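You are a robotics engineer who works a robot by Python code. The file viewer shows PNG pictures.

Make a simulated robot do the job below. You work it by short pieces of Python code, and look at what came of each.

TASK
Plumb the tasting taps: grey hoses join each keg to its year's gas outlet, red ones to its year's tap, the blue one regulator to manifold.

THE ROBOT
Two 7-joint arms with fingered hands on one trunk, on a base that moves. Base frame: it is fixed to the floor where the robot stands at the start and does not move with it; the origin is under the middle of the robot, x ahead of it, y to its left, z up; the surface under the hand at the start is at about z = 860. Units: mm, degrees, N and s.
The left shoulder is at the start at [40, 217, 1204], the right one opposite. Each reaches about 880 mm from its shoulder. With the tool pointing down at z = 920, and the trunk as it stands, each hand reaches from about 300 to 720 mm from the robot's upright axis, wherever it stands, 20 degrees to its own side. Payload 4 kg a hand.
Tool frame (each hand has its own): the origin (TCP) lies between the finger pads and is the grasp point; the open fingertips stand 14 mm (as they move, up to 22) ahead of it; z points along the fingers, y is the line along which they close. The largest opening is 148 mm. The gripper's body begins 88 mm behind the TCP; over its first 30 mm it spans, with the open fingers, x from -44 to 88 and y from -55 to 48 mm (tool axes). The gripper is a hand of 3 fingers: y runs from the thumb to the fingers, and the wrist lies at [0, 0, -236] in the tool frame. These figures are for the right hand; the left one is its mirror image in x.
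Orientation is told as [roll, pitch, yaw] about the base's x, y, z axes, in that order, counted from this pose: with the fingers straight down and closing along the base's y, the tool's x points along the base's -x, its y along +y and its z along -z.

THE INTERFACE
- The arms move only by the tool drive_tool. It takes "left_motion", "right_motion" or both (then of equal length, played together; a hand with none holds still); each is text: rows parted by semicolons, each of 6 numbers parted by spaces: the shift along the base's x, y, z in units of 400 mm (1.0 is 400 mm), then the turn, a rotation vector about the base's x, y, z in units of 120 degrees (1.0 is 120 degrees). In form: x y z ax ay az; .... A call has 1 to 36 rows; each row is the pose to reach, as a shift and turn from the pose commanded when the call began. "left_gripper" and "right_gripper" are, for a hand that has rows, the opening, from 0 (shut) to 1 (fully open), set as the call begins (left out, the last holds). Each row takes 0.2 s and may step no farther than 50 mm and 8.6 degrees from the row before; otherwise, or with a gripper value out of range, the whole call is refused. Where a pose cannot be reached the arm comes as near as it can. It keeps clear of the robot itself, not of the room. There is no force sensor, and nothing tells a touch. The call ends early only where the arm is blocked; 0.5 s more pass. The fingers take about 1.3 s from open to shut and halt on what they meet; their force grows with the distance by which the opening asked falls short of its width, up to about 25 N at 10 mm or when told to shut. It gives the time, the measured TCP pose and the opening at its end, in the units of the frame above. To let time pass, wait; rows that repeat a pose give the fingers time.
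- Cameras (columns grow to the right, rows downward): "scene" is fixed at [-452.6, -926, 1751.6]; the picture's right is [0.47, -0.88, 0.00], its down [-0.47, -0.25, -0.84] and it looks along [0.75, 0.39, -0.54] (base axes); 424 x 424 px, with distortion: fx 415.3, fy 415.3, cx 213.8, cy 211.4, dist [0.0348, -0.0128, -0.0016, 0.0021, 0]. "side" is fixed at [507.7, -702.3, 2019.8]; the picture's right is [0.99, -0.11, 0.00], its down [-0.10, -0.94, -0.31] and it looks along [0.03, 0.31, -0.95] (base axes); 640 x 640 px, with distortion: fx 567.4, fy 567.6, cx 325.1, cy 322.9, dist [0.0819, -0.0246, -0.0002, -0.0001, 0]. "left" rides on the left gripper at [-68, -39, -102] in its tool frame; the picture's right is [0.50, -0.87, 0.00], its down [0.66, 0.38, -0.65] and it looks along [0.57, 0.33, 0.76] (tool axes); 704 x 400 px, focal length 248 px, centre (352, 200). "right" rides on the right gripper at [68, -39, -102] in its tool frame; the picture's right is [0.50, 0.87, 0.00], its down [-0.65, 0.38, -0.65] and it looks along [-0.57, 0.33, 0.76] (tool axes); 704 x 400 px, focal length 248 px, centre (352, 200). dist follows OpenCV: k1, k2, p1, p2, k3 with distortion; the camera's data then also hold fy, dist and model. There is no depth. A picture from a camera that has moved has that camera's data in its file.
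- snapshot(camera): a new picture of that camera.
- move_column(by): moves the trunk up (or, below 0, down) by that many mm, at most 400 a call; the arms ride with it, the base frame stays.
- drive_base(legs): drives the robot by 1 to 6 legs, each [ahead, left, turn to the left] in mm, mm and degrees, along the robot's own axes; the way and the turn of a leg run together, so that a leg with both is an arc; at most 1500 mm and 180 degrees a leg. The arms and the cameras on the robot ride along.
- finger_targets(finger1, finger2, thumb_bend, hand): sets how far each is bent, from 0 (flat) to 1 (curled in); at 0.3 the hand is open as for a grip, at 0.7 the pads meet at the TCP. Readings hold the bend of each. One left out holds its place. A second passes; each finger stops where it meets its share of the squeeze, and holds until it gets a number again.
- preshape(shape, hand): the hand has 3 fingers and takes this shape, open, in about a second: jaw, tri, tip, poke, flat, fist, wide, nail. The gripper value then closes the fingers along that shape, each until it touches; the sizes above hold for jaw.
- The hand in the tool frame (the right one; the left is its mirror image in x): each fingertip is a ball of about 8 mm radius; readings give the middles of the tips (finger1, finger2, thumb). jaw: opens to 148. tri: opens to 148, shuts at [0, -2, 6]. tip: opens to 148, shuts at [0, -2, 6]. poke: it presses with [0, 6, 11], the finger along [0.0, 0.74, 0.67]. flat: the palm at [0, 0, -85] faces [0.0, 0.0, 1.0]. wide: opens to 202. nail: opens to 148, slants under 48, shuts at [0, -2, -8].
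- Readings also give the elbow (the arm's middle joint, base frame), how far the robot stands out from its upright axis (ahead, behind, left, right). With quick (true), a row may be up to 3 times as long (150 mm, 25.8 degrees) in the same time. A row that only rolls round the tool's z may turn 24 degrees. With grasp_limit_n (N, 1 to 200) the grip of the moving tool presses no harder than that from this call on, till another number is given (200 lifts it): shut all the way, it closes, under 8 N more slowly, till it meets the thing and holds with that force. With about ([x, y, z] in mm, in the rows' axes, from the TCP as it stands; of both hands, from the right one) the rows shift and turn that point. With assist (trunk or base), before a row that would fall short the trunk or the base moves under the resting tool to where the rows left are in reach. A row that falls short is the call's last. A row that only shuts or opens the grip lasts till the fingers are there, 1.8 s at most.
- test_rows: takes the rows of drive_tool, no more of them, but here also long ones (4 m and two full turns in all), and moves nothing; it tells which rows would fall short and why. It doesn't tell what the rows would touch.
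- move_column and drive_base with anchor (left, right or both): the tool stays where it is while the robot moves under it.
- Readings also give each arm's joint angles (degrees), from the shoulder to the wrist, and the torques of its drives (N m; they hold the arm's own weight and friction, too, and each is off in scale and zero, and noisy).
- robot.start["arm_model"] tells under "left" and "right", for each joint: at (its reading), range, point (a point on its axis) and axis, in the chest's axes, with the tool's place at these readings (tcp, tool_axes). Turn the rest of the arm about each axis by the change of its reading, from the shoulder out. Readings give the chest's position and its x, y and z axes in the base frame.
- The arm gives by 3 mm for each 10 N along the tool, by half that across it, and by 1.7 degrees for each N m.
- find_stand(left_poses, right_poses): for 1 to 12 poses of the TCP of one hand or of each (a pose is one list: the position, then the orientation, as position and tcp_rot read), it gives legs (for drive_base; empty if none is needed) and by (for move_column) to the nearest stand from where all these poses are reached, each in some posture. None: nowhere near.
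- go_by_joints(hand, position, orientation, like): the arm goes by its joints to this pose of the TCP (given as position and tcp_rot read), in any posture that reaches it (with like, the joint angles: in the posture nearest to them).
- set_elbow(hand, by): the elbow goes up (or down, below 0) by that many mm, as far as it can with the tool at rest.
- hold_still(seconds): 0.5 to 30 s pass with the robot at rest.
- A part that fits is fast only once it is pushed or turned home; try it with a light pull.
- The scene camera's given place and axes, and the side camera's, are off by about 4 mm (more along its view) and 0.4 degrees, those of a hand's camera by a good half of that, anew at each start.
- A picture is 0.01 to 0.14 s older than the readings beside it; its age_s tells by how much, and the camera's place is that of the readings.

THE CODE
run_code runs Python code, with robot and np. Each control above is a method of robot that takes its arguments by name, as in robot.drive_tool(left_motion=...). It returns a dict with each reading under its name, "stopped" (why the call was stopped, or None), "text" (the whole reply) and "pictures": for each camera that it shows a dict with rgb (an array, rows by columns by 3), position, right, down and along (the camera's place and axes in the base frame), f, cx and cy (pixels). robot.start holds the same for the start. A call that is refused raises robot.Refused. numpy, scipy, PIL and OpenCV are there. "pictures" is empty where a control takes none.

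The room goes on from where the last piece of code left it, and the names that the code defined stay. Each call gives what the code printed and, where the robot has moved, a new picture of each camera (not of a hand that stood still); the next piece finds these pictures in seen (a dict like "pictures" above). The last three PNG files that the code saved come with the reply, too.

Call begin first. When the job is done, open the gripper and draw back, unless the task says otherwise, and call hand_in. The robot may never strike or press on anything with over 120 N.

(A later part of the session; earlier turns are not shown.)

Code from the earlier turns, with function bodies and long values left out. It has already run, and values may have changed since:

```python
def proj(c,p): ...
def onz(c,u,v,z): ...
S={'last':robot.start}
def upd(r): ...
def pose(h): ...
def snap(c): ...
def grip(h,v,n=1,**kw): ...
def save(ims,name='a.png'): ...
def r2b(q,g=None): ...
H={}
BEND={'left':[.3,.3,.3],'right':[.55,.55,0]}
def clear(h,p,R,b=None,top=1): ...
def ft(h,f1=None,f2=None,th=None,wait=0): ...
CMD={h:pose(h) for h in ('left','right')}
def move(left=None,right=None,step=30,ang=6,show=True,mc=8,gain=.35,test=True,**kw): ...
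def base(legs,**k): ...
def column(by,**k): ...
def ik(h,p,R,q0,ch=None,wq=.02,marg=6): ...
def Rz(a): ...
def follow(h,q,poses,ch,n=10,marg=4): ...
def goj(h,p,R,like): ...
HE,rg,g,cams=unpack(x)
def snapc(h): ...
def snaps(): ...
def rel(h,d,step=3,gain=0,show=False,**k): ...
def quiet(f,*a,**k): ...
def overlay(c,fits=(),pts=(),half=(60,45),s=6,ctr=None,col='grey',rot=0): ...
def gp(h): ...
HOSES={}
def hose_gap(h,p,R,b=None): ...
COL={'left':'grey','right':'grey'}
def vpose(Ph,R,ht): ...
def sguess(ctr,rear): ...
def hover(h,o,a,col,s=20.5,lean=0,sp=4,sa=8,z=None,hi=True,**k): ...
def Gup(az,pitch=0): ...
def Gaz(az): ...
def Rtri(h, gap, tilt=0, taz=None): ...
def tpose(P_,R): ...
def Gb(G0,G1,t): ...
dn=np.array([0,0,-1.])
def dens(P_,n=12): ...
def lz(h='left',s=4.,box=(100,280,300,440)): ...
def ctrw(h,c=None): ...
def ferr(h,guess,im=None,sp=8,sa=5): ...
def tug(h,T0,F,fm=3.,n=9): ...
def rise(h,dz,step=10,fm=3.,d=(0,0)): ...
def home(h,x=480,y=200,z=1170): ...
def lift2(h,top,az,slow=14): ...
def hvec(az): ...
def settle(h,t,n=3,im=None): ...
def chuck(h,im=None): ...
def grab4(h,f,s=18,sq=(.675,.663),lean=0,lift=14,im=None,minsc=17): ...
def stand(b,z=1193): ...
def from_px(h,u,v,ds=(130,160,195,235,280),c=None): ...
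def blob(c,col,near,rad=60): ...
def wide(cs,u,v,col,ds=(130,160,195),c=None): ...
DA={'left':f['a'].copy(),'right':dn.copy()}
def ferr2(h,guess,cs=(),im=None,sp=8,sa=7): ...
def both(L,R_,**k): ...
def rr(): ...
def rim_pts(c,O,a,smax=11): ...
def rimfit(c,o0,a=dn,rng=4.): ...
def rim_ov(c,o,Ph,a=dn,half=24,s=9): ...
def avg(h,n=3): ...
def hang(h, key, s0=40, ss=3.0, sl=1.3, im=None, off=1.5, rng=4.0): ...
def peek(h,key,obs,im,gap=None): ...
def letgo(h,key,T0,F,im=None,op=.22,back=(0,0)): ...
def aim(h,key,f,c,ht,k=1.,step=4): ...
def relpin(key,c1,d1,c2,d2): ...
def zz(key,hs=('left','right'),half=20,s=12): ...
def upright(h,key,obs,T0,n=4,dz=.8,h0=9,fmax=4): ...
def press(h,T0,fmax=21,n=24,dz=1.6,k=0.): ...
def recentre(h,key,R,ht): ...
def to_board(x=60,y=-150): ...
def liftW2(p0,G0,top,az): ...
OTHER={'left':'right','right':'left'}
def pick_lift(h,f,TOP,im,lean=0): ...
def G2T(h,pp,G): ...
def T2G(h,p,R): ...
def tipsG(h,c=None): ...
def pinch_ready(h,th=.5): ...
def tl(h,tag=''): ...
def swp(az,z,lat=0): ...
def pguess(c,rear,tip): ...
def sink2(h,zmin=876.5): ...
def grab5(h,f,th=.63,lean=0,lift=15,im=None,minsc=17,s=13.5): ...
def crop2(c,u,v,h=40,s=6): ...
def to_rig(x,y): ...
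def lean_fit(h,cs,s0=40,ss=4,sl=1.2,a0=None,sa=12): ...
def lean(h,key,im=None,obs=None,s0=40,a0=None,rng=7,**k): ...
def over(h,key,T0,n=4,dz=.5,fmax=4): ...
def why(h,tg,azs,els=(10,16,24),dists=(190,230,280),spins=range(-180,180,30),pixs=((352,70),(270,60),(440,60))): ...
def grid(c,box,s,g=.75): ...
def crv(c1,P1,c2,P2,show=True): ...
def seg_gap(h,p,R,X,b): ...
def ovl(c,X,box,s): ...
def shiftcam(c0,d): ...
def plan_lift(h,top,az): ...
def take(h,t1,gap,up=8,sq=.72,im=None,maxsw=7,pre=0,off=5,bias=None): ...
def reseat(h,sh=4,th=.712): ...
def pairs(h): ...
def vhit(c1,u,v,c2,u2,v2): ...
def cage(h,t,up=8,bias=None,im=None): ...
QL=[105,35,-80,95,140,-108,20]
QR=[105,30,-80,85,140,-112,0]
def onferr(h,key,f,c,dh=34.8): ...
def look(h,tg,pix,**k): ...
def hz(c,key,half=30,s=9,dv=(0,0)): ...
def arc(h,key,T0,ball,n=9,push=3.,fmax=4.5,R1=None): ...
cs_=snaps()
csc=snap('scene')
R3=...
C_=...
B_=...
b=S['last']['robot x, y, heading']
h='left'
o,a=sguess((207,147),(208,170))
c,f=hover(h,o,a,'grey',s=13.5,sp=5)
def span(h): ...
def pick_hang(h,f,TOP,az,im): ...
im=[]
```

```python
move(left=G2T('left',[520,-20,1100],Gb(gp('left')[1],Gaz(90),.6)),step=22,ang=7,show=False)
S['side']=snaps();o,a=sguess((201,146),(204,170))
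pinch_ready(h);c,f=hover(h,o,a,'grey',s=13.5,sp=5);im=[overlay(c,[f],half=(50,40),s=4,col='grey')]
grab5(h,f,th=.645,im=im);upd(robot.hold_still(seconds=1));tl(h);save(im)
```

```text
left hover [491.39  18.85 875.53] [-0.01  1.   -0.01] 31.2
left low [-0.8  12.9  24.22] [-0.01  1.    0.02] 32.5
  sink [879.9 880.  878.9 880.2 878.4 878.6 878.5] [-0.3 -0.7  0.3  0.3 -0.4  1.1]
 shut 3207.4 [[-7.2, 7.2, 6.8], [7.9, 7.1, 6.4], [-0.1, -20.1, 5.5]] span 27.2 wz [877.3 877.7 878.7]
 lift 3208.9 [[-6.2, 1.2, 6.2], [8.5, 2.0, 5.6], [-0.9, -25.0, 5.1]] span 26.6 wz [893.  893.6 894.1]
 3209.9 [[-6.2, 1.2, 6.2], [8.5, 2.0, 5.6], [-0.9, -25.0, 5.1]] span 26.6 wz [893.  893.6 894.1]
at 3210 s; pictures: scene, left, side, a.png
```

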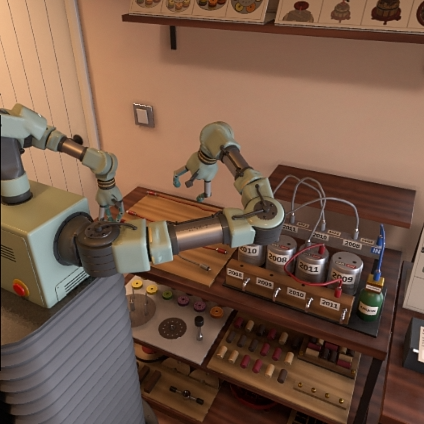

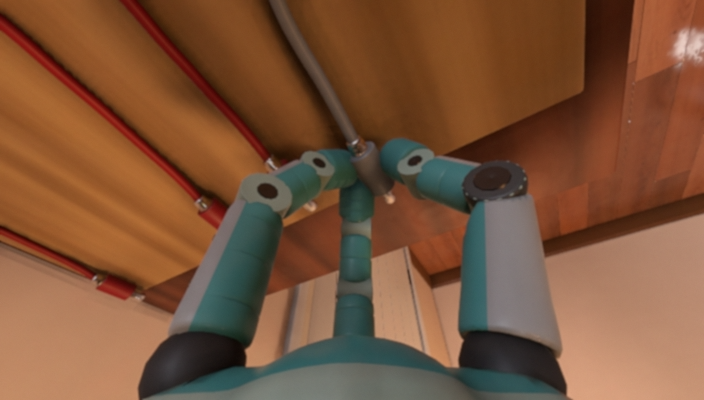

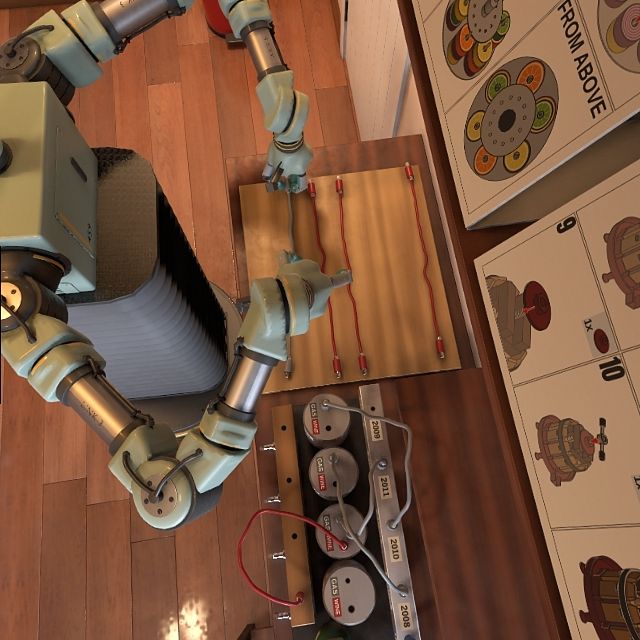

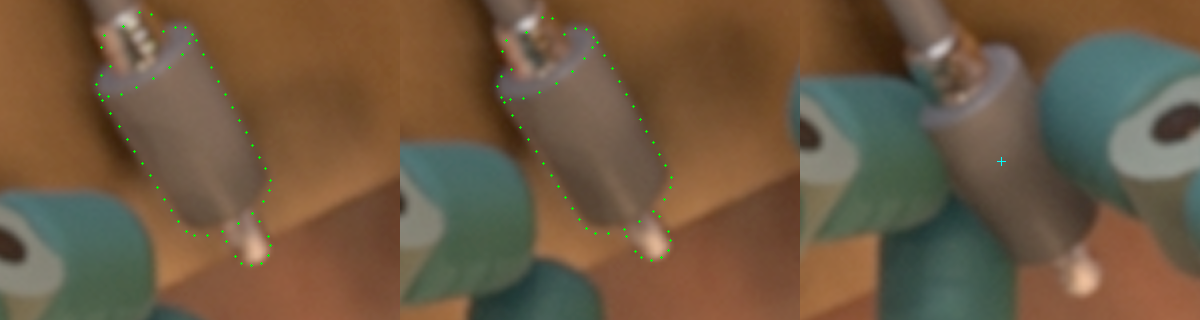

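```python
def hang_up(h,TOP,az,im):
    print(plan_lift(h,TOP,az));lift2(h,TOP,az);tl(h,' up')
    if not 24<span(h)<31: print('LOST');return None
    o=OTHER[h];COL[o]=COL[h];DA[o]=dn.copy();gap=65 if o=='right' else -65;tg=np.array(TOP)+[13,0,-402]
    move(**{o:tpose(tg-hvec(gap)*55+[0,0,8],Rtri(o,gap,32))},step=20,show=False,mc=3)
    upd(robot.hold_still(seconds=6));t1,f,c=ferr2(o,tg,im=im,sp=12,sa=5);return t1
im=[];t1=hang_up('left',[605,-170,1365],-25,im);save(im) if im else None
```

```text
(array([ 143.,   21., -119.,  120.,   43.,  -65.,   48.]), np.float64(0.0), [174, 127, 135, 178])
 up 3218.8 [[-6.2, 1.2, 6.2], [8.5, 2.0, 5.6], [-0.9, -25.0, 5.1]] span 26.6 wz [1358.2 1372.9 1363.5]
  top [ 615.9 -165.2  959.2] tool [ 3.6 44.3 46.1] a [-0.04 -0.02 -1.  ] sc 32 t 3227.4
at 3227 s; pictures: scene, right, left, side, a.png
```

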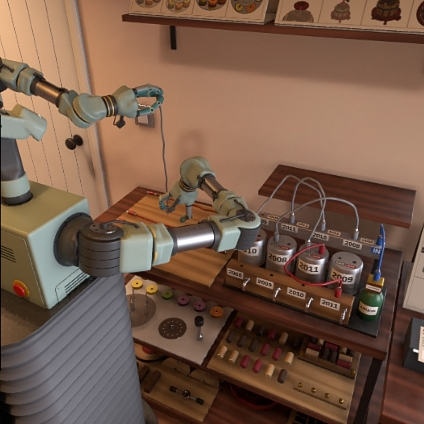

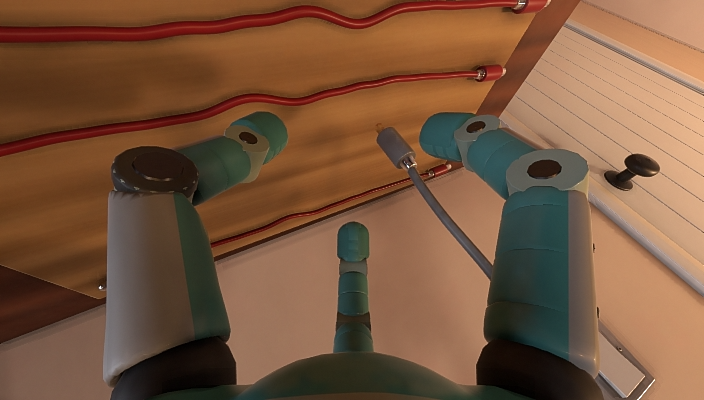

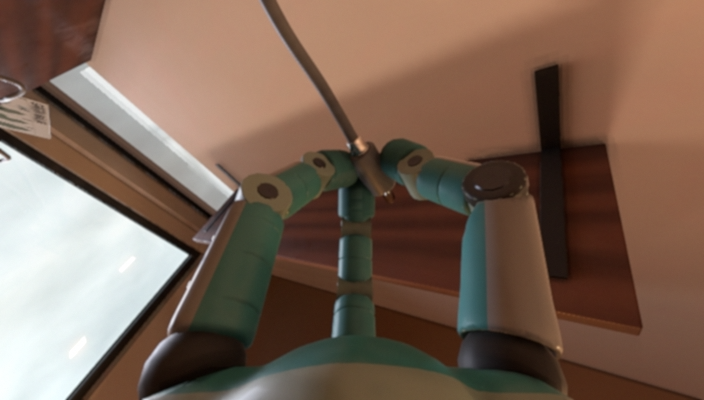

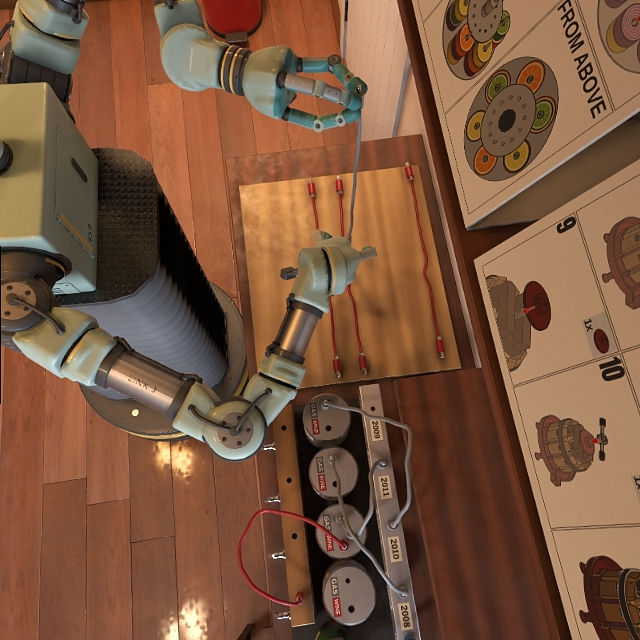

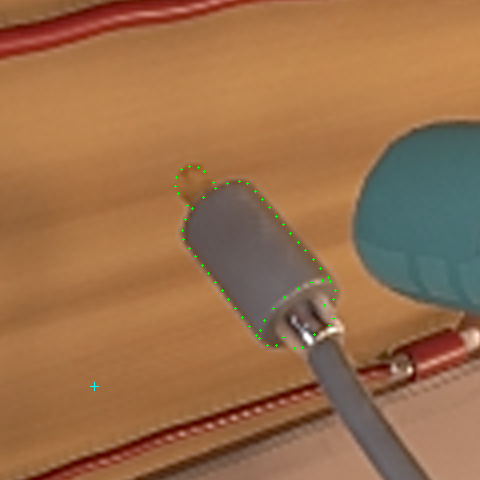

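```python
def take(h,t1,gap,up=7,sq=.722,im=None,maxsw=7,pre=0,off=5,bias=None):
    sg=-1 if h=='right' else 1;R=CMD[h][1];e2=R@np.array([.866*sg,.5,0])
    if bias is None: bias={'left':.025,'right':0.}[h]+(.015 if COL[h]=='red' else 0)
    rel(h,t1-DA[h]*up-e2*off-hvec(gap)*pre-ctrw(h),step=10,gain=.3)
    t,sw=settle(h,t1,3);print('  swing',sw.round(1))
    if sw[:2].max()>maxsw: print('  too much swing');return False
    p,R=pose(h);t=t+(p+R@HE[h][0]-t)*bias
    d=t-DA[h]*up-e2*off-ctrw(h);print('  trim',d.round(1));quiet(rel,h,d,step=4)
    ft(h,.697,.58,.692)
    if im is not None: im.append(lz(h,s=2.6,box=(100,260,290,420)))
    ft(h,None,.66,None);ft(h,sq,sq,None);ft(h,None,None,.71);p_=pairs(h);print('  chuck pairs',p_)
    if im is not None: im.append(lz(h,s=2.6,box=(100,260,290,420)))
    BEND[h]=[.68]*3;return sum(p_)>45
t1,sw=settle('right',t1,2);im=[];ok=take('right',t1,65,im=im);print(ok);rr();save(im) if im else None
```

```text
top [ 619.9 -164.3  958.6] tool [ 0.4 46.2 47.9] a [-0.04 -0.03 -1.  ] sc 32 t 3227.4
  top [ 621.9 -163.6  957.9] tool [-1.  47.  49.3] a [-0.06 -0.04 -1.  ] sc 32 t 3228.1
  top [ 616.9 -166.3  959.2] tool [-2.4 -3.5  7.6] a [-0.03 -0.03 -1.  ] sc 33 t 3229.9
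  top [ 612.9 -168.6  963.2] tool [ 0.1 -4.3  2.4] a [-0.01  0.01 -1.  ] sc 32 t 3231.8
  top [ 611.8 -168.9  964.1] tool [ 0.9 -4.4  1.2] a [ 0.02  0.02 -1.  ] sc 33 t 3232.6
  swing [5.1 2.5 4.9]
  trim [-6.4 -4.7  4.4]
[[11, 6, 7], [-28, 15, 6], [0, -10, 6]]
  chuck pairs [17.9, 15.5, 18.6]
[[7, 3, 5], [-10, 6, 6], [-1, -10, 6]]
True
  left [ 601. -179. 1365.] r [ 6.3  7.1 25. ] [142, 22, -116, 121, 44, -67, 46]
  right [ 609. -167.  970.] r [ 8.  12.   9.9] [78, 29, -73, 96, 104, -82, 23]
at 3238 s; pictures: scene, right, left, side, a.png
```

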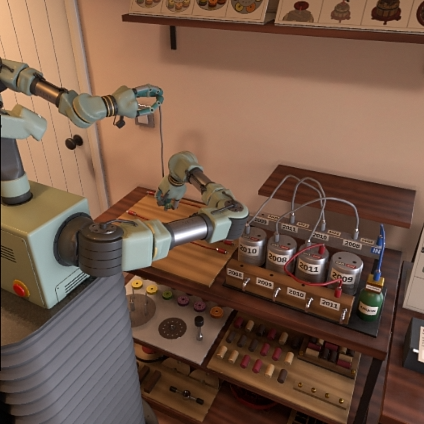

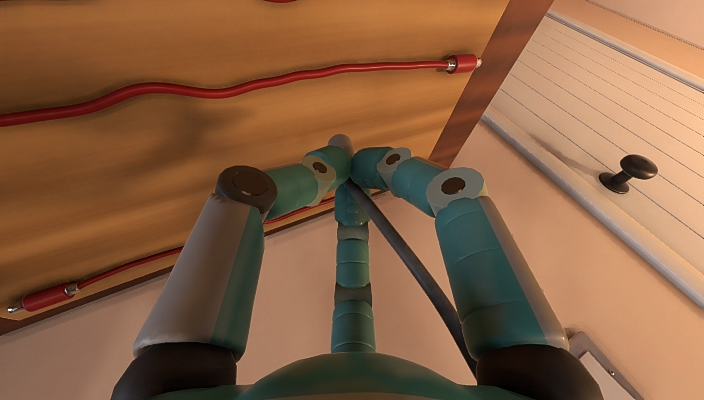

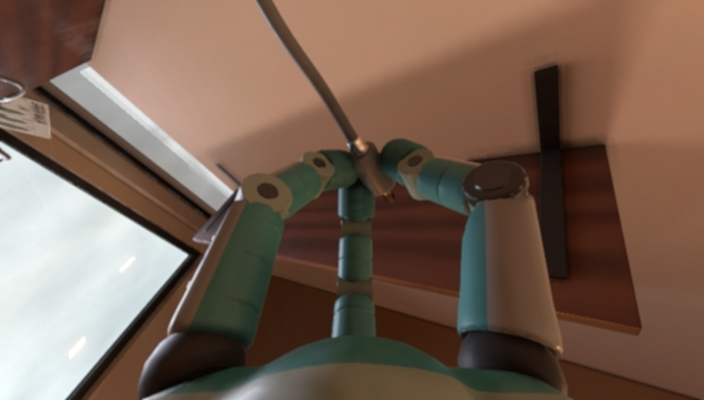

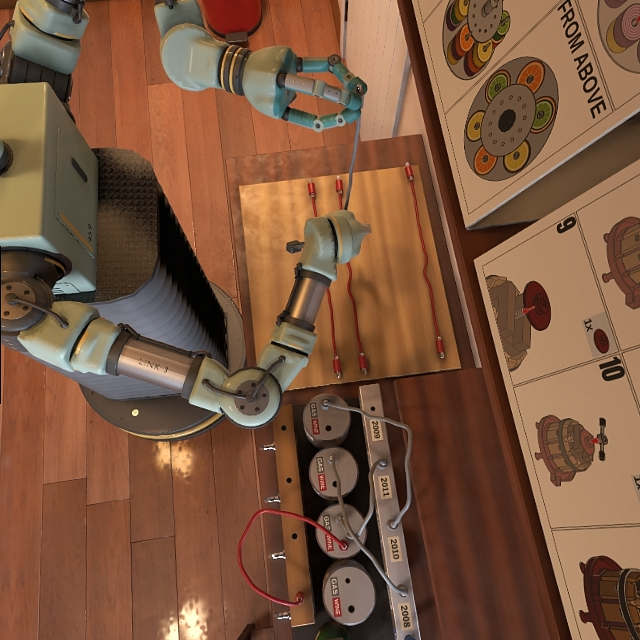

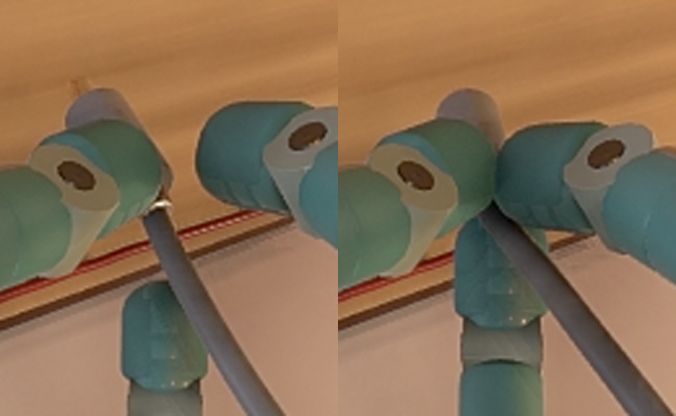

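```python
def handover(h):
    # h chucks, the other (picker) lets go
    o=OTHER[h];sg=1 if h=='right' else -1;by=S['last']['robot x, y, heading'][1];bx=S['last']['robot x, y, heading'][0]-25
    C1=tpose([570+bx,by-sg*120,1262],Rtri(h,72*sg,32));P1=G2T(o,[612+bx,by+sg*125,1290],Gup(-25*sg)@Rz(-70*sg));P2=G2T(o,[600+bx,by+sg*30,1100],Gup(-25*sg)@Rz(-130*sg))
    print(follow(o,S['last'][o+'_joint angles'],[P1,P2],None))
    both(*((P1,C1) if h=='right' else (C1,P1)),step=14,ang=5,mc=None);print(pairs(h),span(o));move(**{o:P2},step=12,ang=5,show=False);print(pairs(h),span(o))
    ft(o,.5,.5,.45);BEND[o]=[.5,.5,.45];quiet(rel,o,-CMD[o][1][:,2]*50+[0,sg*60,0],step=12);grip(o,.5);BEND[o]=[.51]*3
    p,R=tpose([540+bx,by+sg*150,1060],Rtri(o,-75*sg,32));goj(o,p,R,[85,45,-75,102,125,-90,10]);upd(robot.hold_still(seconds=4));print(pairs(h))
handover('right')
```

```text
(array([ 72.48,  37.95, -86.02, 130.53,   8.94, -78.65, 148.16]), np.float64(0.01822032063567561))
[17.0, 11.5, 17.5] 26.35
[18.7, 10.3, 18.2] 25.7
plan [ 87.  49. -72. 104. 130. -91.   7.] 0.0
left [ 545.7    4.  1064.9] [  32.1    0.2 -164.8] gap 74.3 q [ 87  50 -71 106 129 -90   8] elb [ 337  326 1188]
[20.3, 12.5, 17.9]
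at 3260 s; pictures: scene, right, left, side
```

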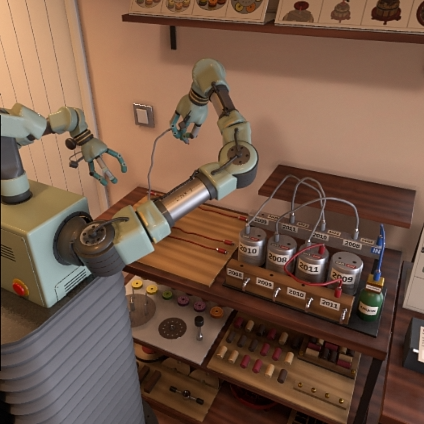

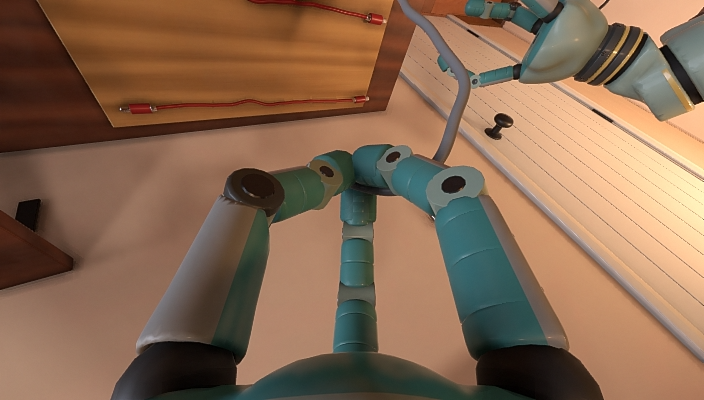

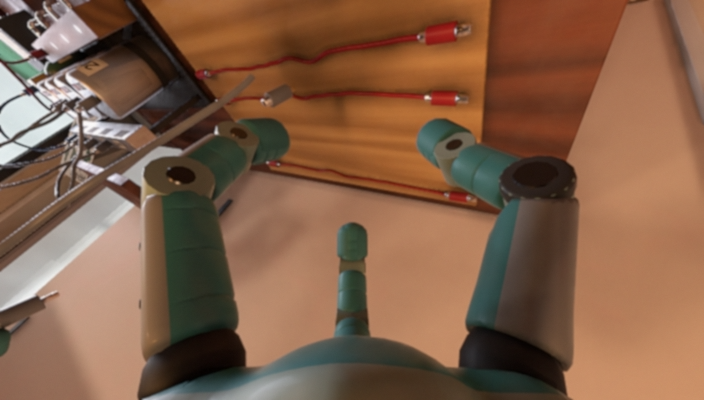

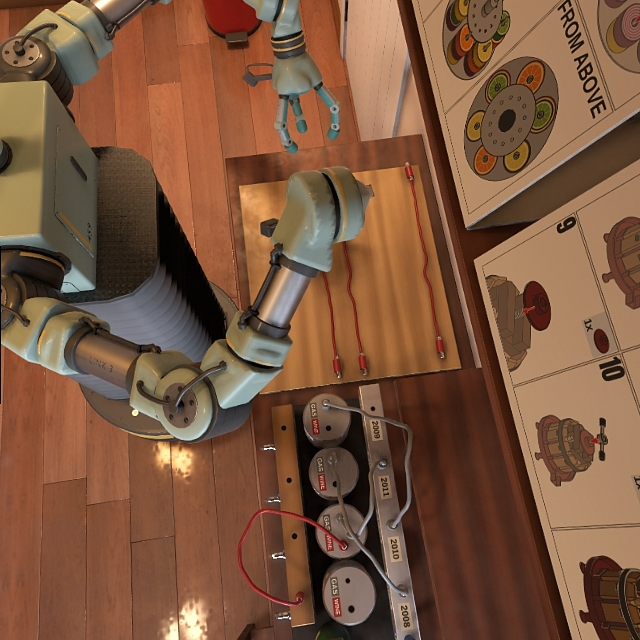

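```python
print(S['last']['right_fingertips']);ft('right',.725,.73,.70);BEND['right']=[.68]*3;print(S['last']['right_fingertips'],pairs('right'))
quiet(rel,'right',[0,0,-75],step=10);print(pairs('right'))
cl=snapc('left');save([cl['rgb']])
```

```text
[[8.7, 2.5, 4.9], [-10.5, 8.7, 7.3], [-0.4, -6.0, 5.4]]
[[8.5, 1.1, 5.3], [-10.2, 8.1, 7.6], [0.1, -7.5, 5.9]] [20.1, 12.0, 18.8]
[18.8, 12.3, 18.7]
at 3267 s; pictures: scene, right, side, a.png
```

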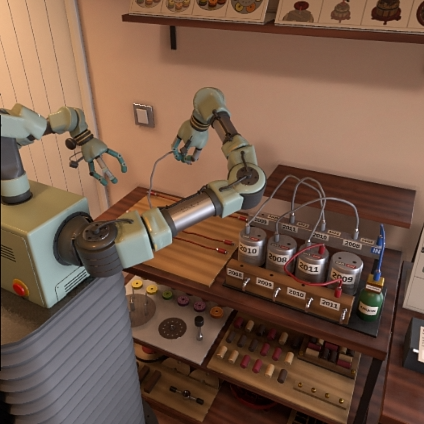

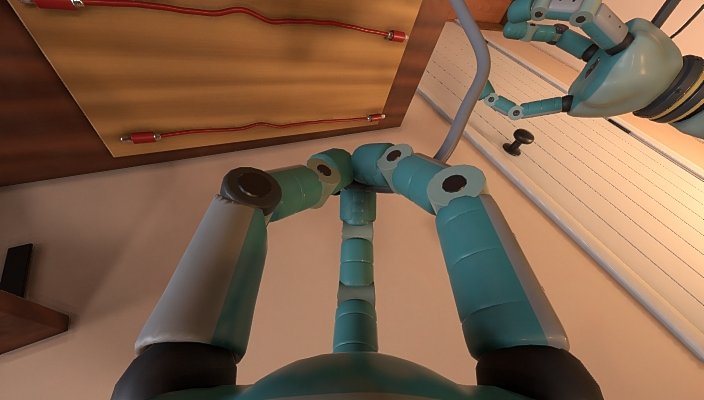

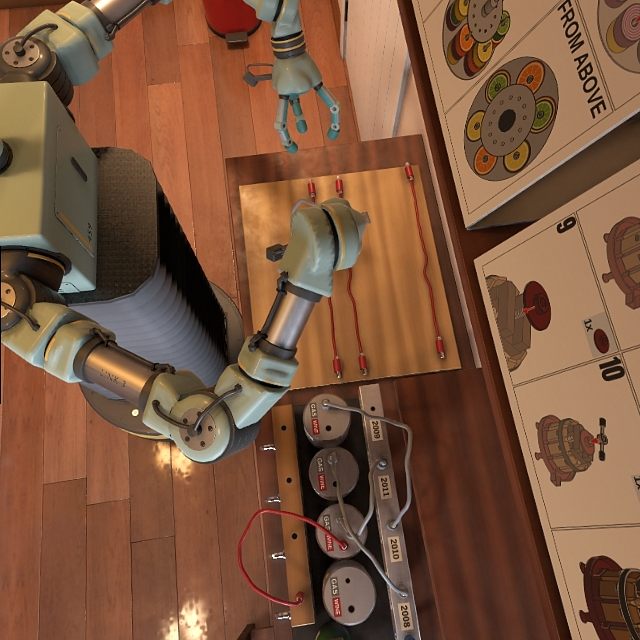

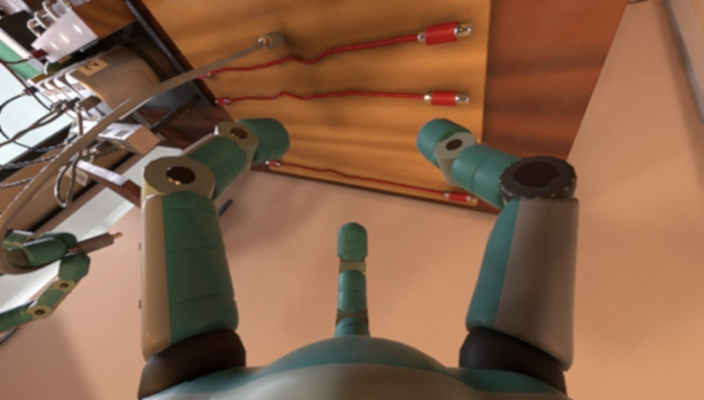

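```python
P0=onz(cl,275,40,885);print(P0);gap=-80;COL['left']='grey';DA['left']=dn.copy()
tg=np.r_[P0[:2]+[10,-15],975.]
move(left=tpose(tg-hvec(gap)*60+[0,0,8],Rtri('left',gap,32)),step=18,show=False,mc=3)
quiet(rel,'right',[0,0,72],step=3);upd(robot.hold_still(seconds=1));print(pairs('right'))
im=[];t1,f,c=ferr2('left',tg,im=im,sp=14,sa=5);im.append(overlay(c,pts=[tg],half=(110,100),s=2,ctr=(352,170)));save(im)
```

```text
[ 526.49 -200.45  885.  ]
[17.5, 12.4, 18.2]
  top [ 538.1 -229.9  971.3] tool [-1.2 57.5 55.7] a [-0.09 -0.13 -0.99] sc 18 t 3278.8
at 3279 s; pictures: scene, right, left, side, a.png
```

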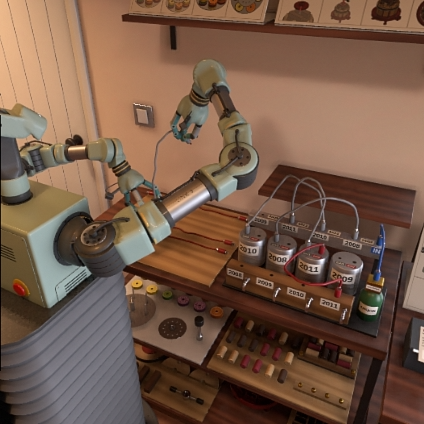

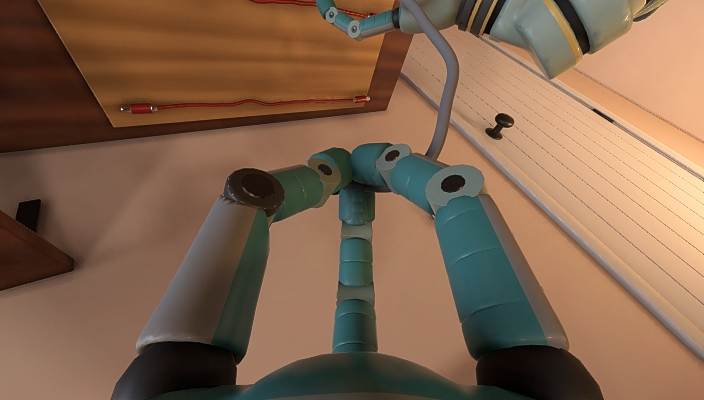

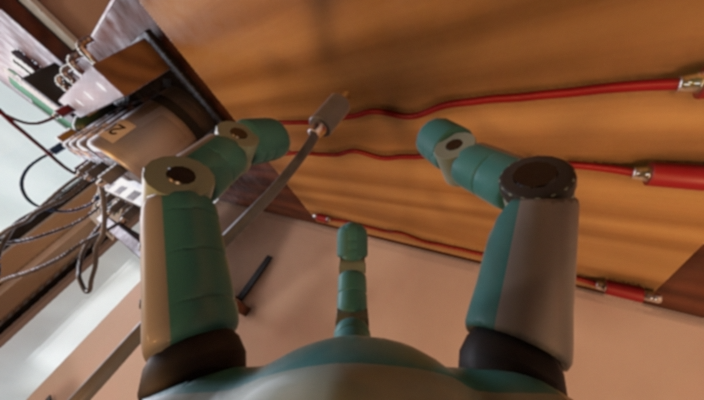

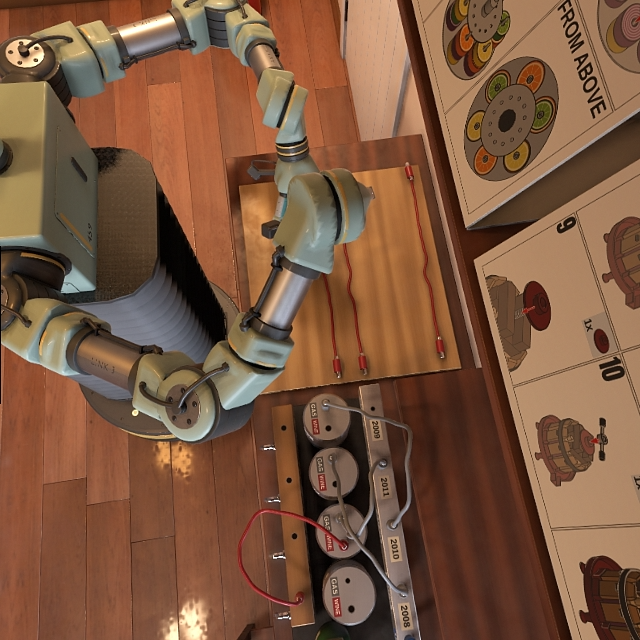

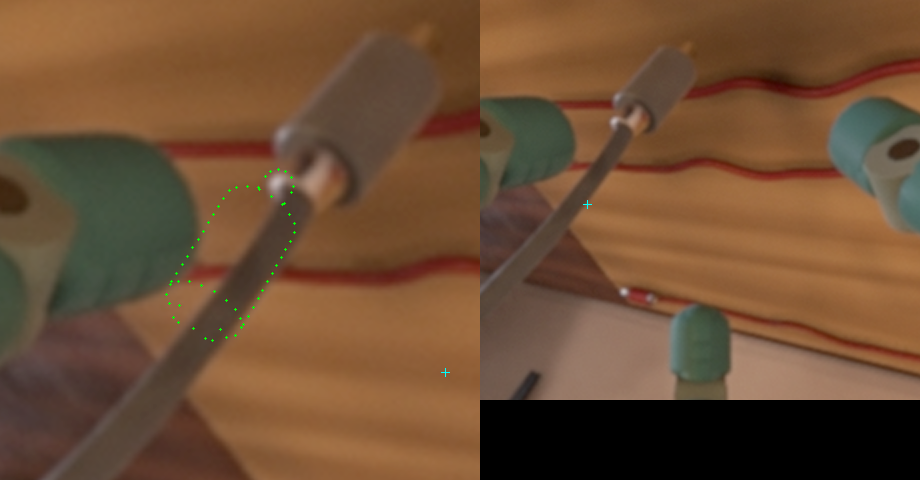

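```python
DA['left']=dn.copy();t1,c=from_px('left',315,133,ds=(130,150,170,195));im=[];t1,sw=settle('left',t1,4,im=im);print(t1,sw);save(im)
```

```text
from_px [ 508.7 -183.4  969.7] sc 30 D 154
  top [ 508.5 -183.1  969.9] tool [-22.3  13.2  30. ] a [ 0.03 -0.03 -1.  ] sc 30 t 3278.8
  top [ 509.8 -184.4  969.1] tool [-21.3  14.   31.5] a [ 0.03 -0.01 -1.  ] sc 30 t 3280.4
  top [ 509.8 -184.2  969.1] tool [-21.2  13.8  31.3] a [ 0.04 -0.04 -1.  ] sc 30 t 3281.4
  top [ 509.4 -184.7  968.7] tool [-21.7  14.   31.9] a [ 0.02 -0.02 -1.  ] sc 31 t 3282.2
[ 509.35 -184.1   969.21] [1.35 1.57 1.23]
at 3282 s; pictures: scene, side, a.png
```

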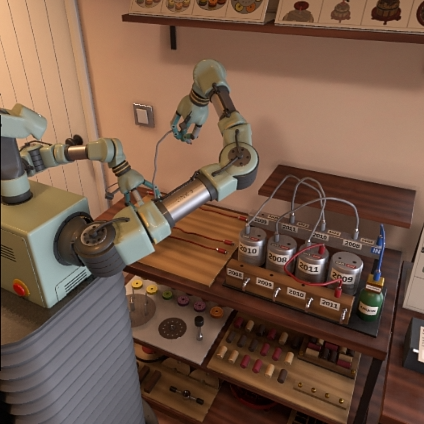

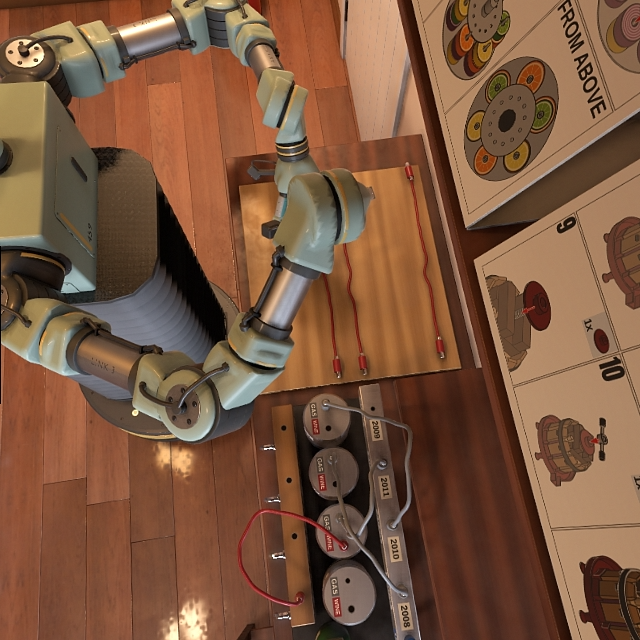

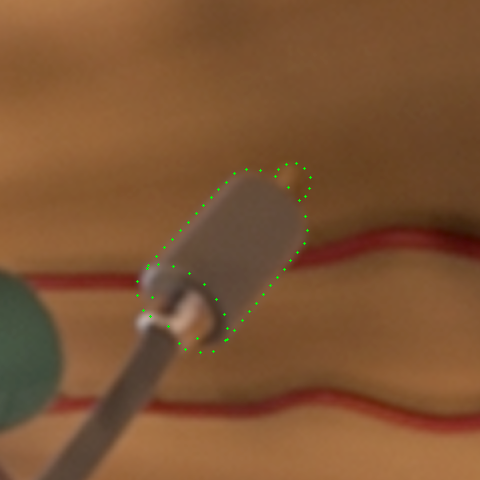

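```python
im=[];ok=take('left',t1,gap,off=6,im=im);print(ok,pairs('right'));rr();save(im) if im else None
```

```text
top [ 510.  -187.8  965.3] tool [ 5.5  1.6 15.2] a [ 0.02 -0.01 -1.  ] sc 28 t 3283.5
  top [ 511.  -189.2  963.5] tool [ 6.   2.1 17.8] a [ 0.02 -0.03 -1.  ] sc 28 t 3284.6
  top [ 511.5 -190.   963.2] tool [ 6.3  2.7 18.5] a [ 0.02  0.01 -1.  ] sc 29 t 3285.1
  swing [1.5 2.2 2.2]
  trim [-1.3 -3.8 -1.1]
[[-12, 6, 7], [28, 16, 6], [0, -9, 6]]
  chuck pairs [18.9, 16.9, 18.0]
[[-10, 3, 5], [9, 6, 6], [0, -10, 8]]
True [17.2, 12.2, 17.4]
  left [ 502. -187.  973.] r [10.2 10.4 10.4] [80, 27, -78, 111, 106, -80, 25]
  right [ 577. -269. 1259.] r [ 7.2 11.5  8. ] [110, 35, -70, 81, 151, -113, 21]
at 3290 s; pictures: scene, left, side, a.png
```

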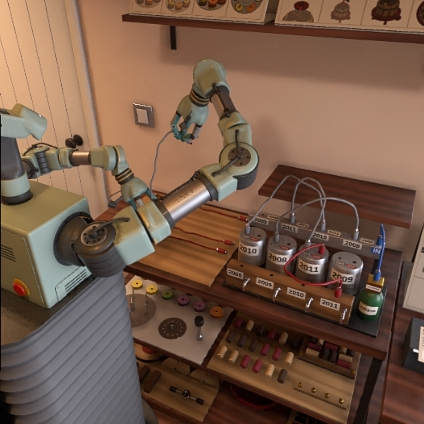

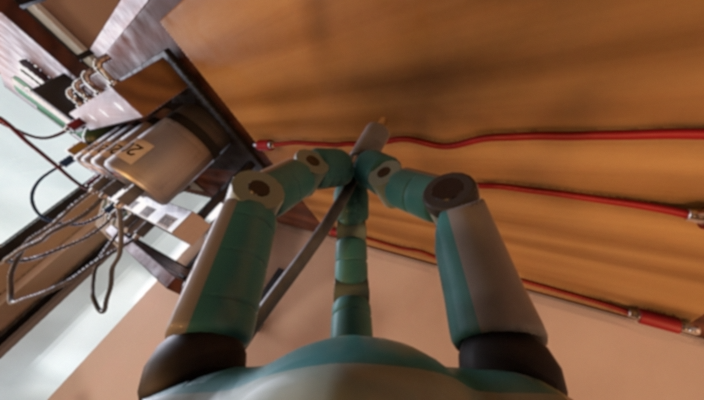

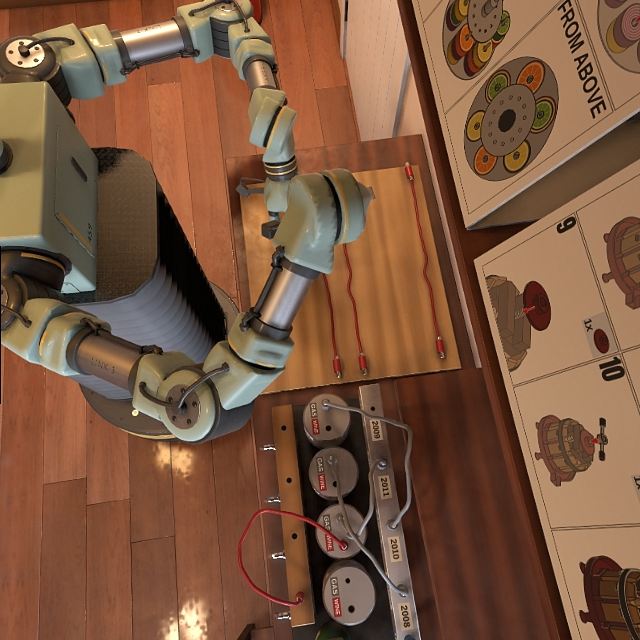

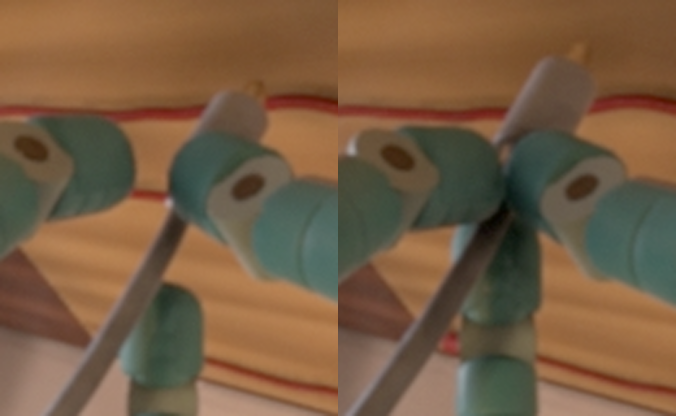

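```python
PG,PM=r2b(H['G4']),r2b(H['M1']);bx,by,cz=35,-690,1255;ch=stand((bx,by),cz)
CR=tpose([490,-810,1230],Rtri('right',90,15,230));CL=tpose([480,-610,1245],Rtri('left',-95,18,120))
for h,ps,q0 in (('right',[CR,vpose(PG,Rtri('right',100,0),100),vpose(PG,Rtri('right',100,0),33)],QR),('left',[CL,vpose(PM,Rtri('left',-120,0),130),vpose(PM,Rtri('left',-120,0),33)],QL)):
    q,e=ik(h,*ps[0],q0,ch);q2,e2=follow(h,q,ps[1:],ch);print(h,np.round(q),round(e,1),np.round(q2),round(e2,1),[clear(h,*p,b=[.69]*3)[:2] for p in ps],[round(hose_gap(h,*p,b=[.69]*3)) for p in ps])
b=S['last']['robot x, y, heading'];d=np.array([b[0]-bx,b[1]-by,S['last']['chest position'][2]-cz])
both((CL[0]+d,CL[1]),(CR[0]+d,CR[1]));print(pairs('left'),pairs('right'))
```

```text
right [ 114.   38.  -84.  108.  145. -109.   18.] 0.0 [  93.   29.  -90.   98.  129. -111.    5.] 0.0 [(146.9, 'upper'), (68.7, 'plugW3'), (24.8, 'keg')] [87, -3, 1]
left [ 111.   34.  -77.  107.  145. -110.   19.] 0.0 [  88.   25.  -77.   78.  131. -128.  -22.] 0.0 [(140.4, 'upper'), (69.5, 'shelf'), (11.9, 'shelf')] [92, 26, -8]
[18.9, 16.4, 17.5] [18.4, 10.8, 17.0]
at 3296 s; pictures: scene, right, left, side
```

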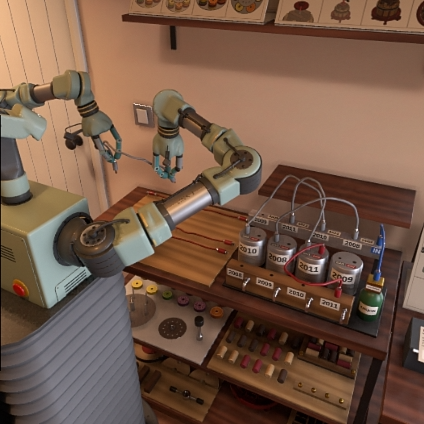

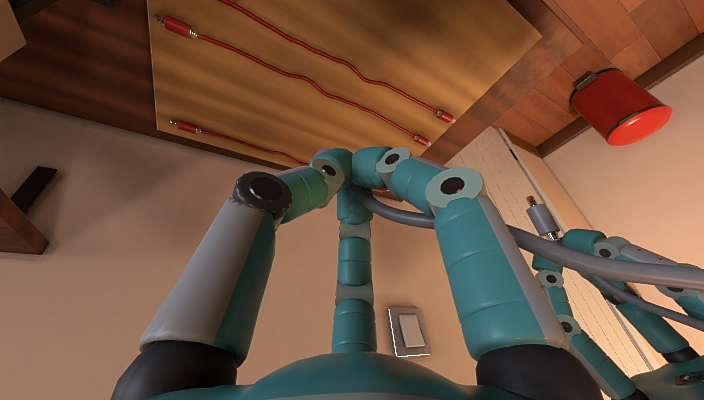

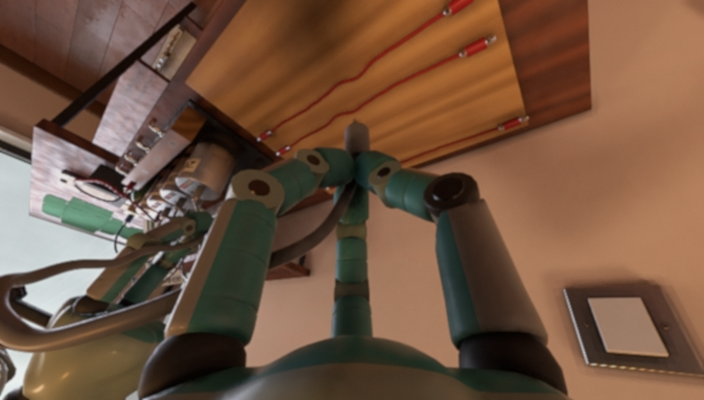

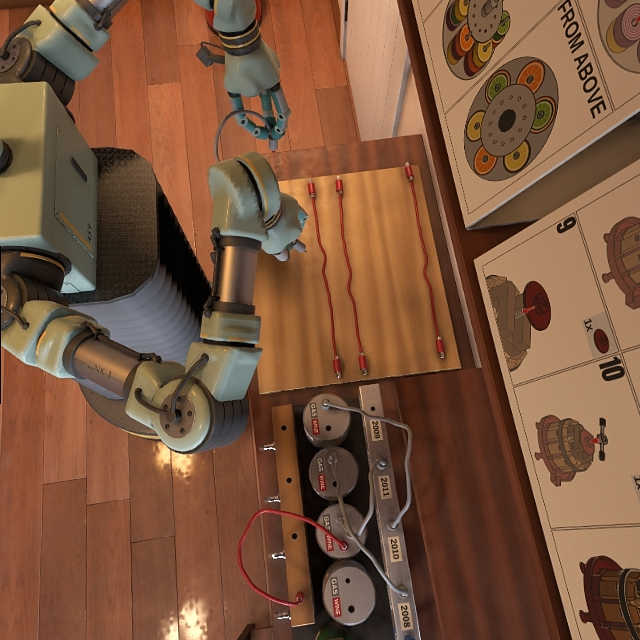

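```python
column(cz-S['last']['chest position'][2]);to_rig(bx,by)
both(tpose([500,-560,1235],Rtri('left',-95,18,100)),tpose([505,-825,1170],Rtri('right',100,5,260)),step=8);print(pairs('left'),pairs('right'))
```

```text
chest [42.7, -151.5, 1254.0] None
base [-115.8, -150.0, -0.1] None
base [-116.6, -686.6, 0.1] None
  left [ 324. -603. 1246.] r [10.2 10.4  9. ] [114, 35, -79, 109, 146, -108, 18]
  right [ 333. -805. 1233.] r [ 6.9 13.1  5.7] [111, 38, -76, 110, 147, -116, 26]
base [36.5, -689.5, -0.3] None
  left [ 476. -612. 1246.] r [10.2 11.1  9. ] [114, 35, -79, 109, 146, -108, 19]
  right [ 485. -812. 1232.] r [ 6.9 13.1  5.7] [111, 38, -76, 110, 147, -116, 26]
[('left', (143.2, 'upper', 'wrist')), ('right', (151.6, 'upper', 'wrist'))]
[19.3, 15.4, 18.3] [18.0, 10.8, 17.0]
at 3311 s; pictures: scene, right, left, side
```

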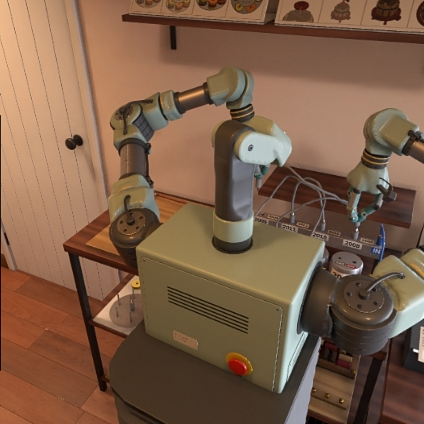

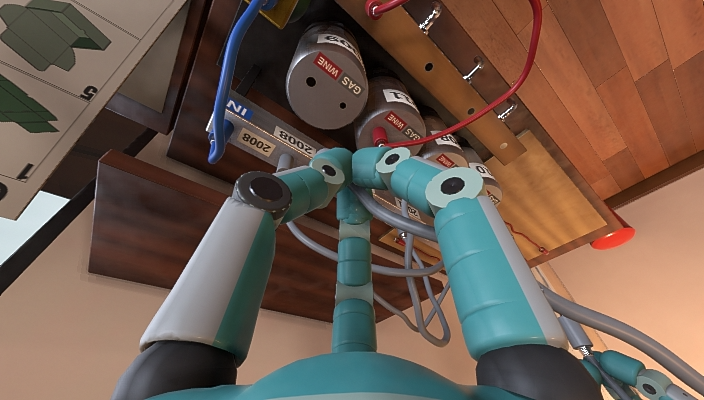

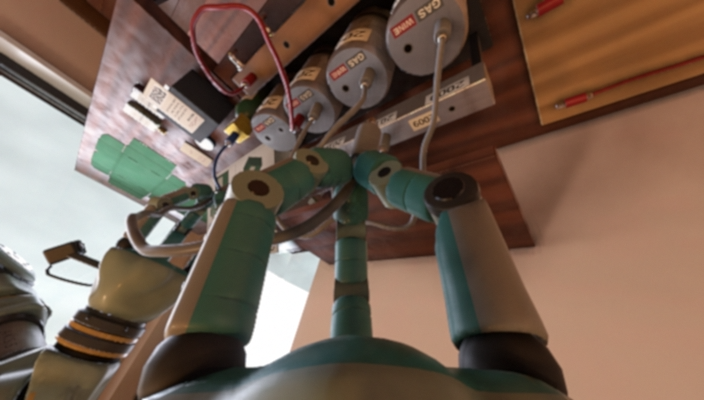

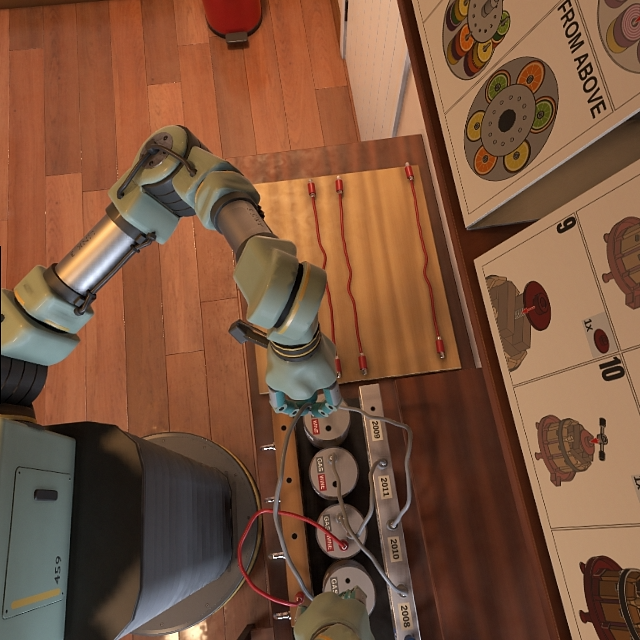

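```python
ft('right',.705,.73,.70);BEND['right']=[.68]*3;print(S['last']['right_fingertips'],pairs('right'))
cl=snapc('left');csc=snap('scene');cr=snapc('right');m=ctrw('right');print(proj(cl,m),proj(csc,m))
u,v=proj(cl,m).astype(int);u2,v2=proj(csc,m).astype(int)
save([grid(cr,(110,220,300,410),4),grid(cl,(v-45,v+35,u-30,u+60),5),grid(csc,(v2-20,v2+35,u2-25,u2+25),8)])
```

```text
[[6.9, 3.5, 6.7], [-6.1, 6.1, 4.8], [-0.3, -9.9, 5.8]] [13.4, 15.2, 17.0]
[208.96 193.74] [354.63 215.55]
at 3316 s; pictures: scene, side, a.png
```

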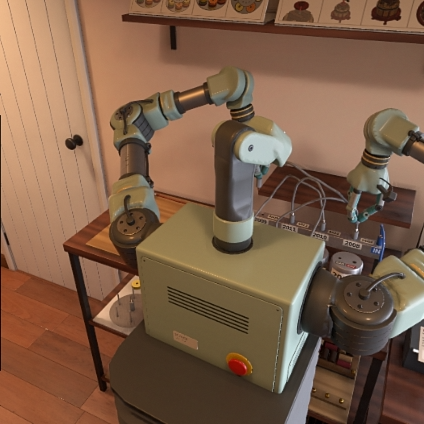

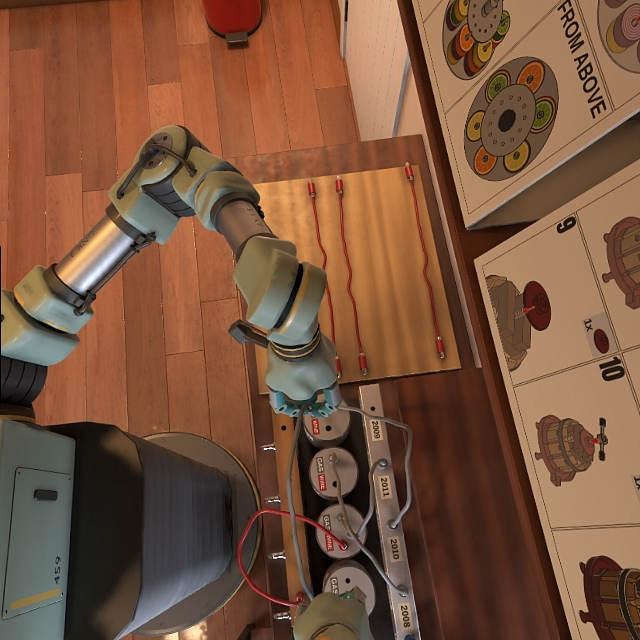

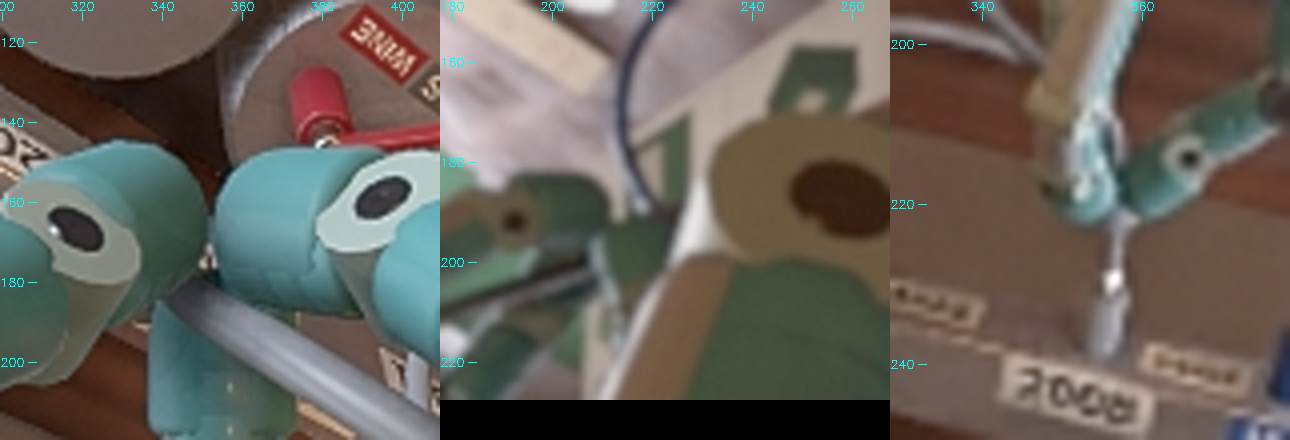

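```python
move(left=tpose([490,-590,1215],Rtri('left',-115,30,100)),step=8,ang=3,show=False);print(pairs('left'),pairs('right'))
cl=avg('left');cs_=snaps();m=ctrw('right');print(proj(cl,m),proj(cs_,m))
u,v=proj(cl,m).astype(int);save([grid(cl,(max(0,v-60),v+50,u-60,u+70),5),grid(cs_,(560,640,300,400),6)])
```

```text
[19.3, 15.4, 18.3] [13.4, 15.2, 17.0]
[282.54 199.88] [332.91 612.35]
at 3320 s; pictures: scene, left, side, a.png
```

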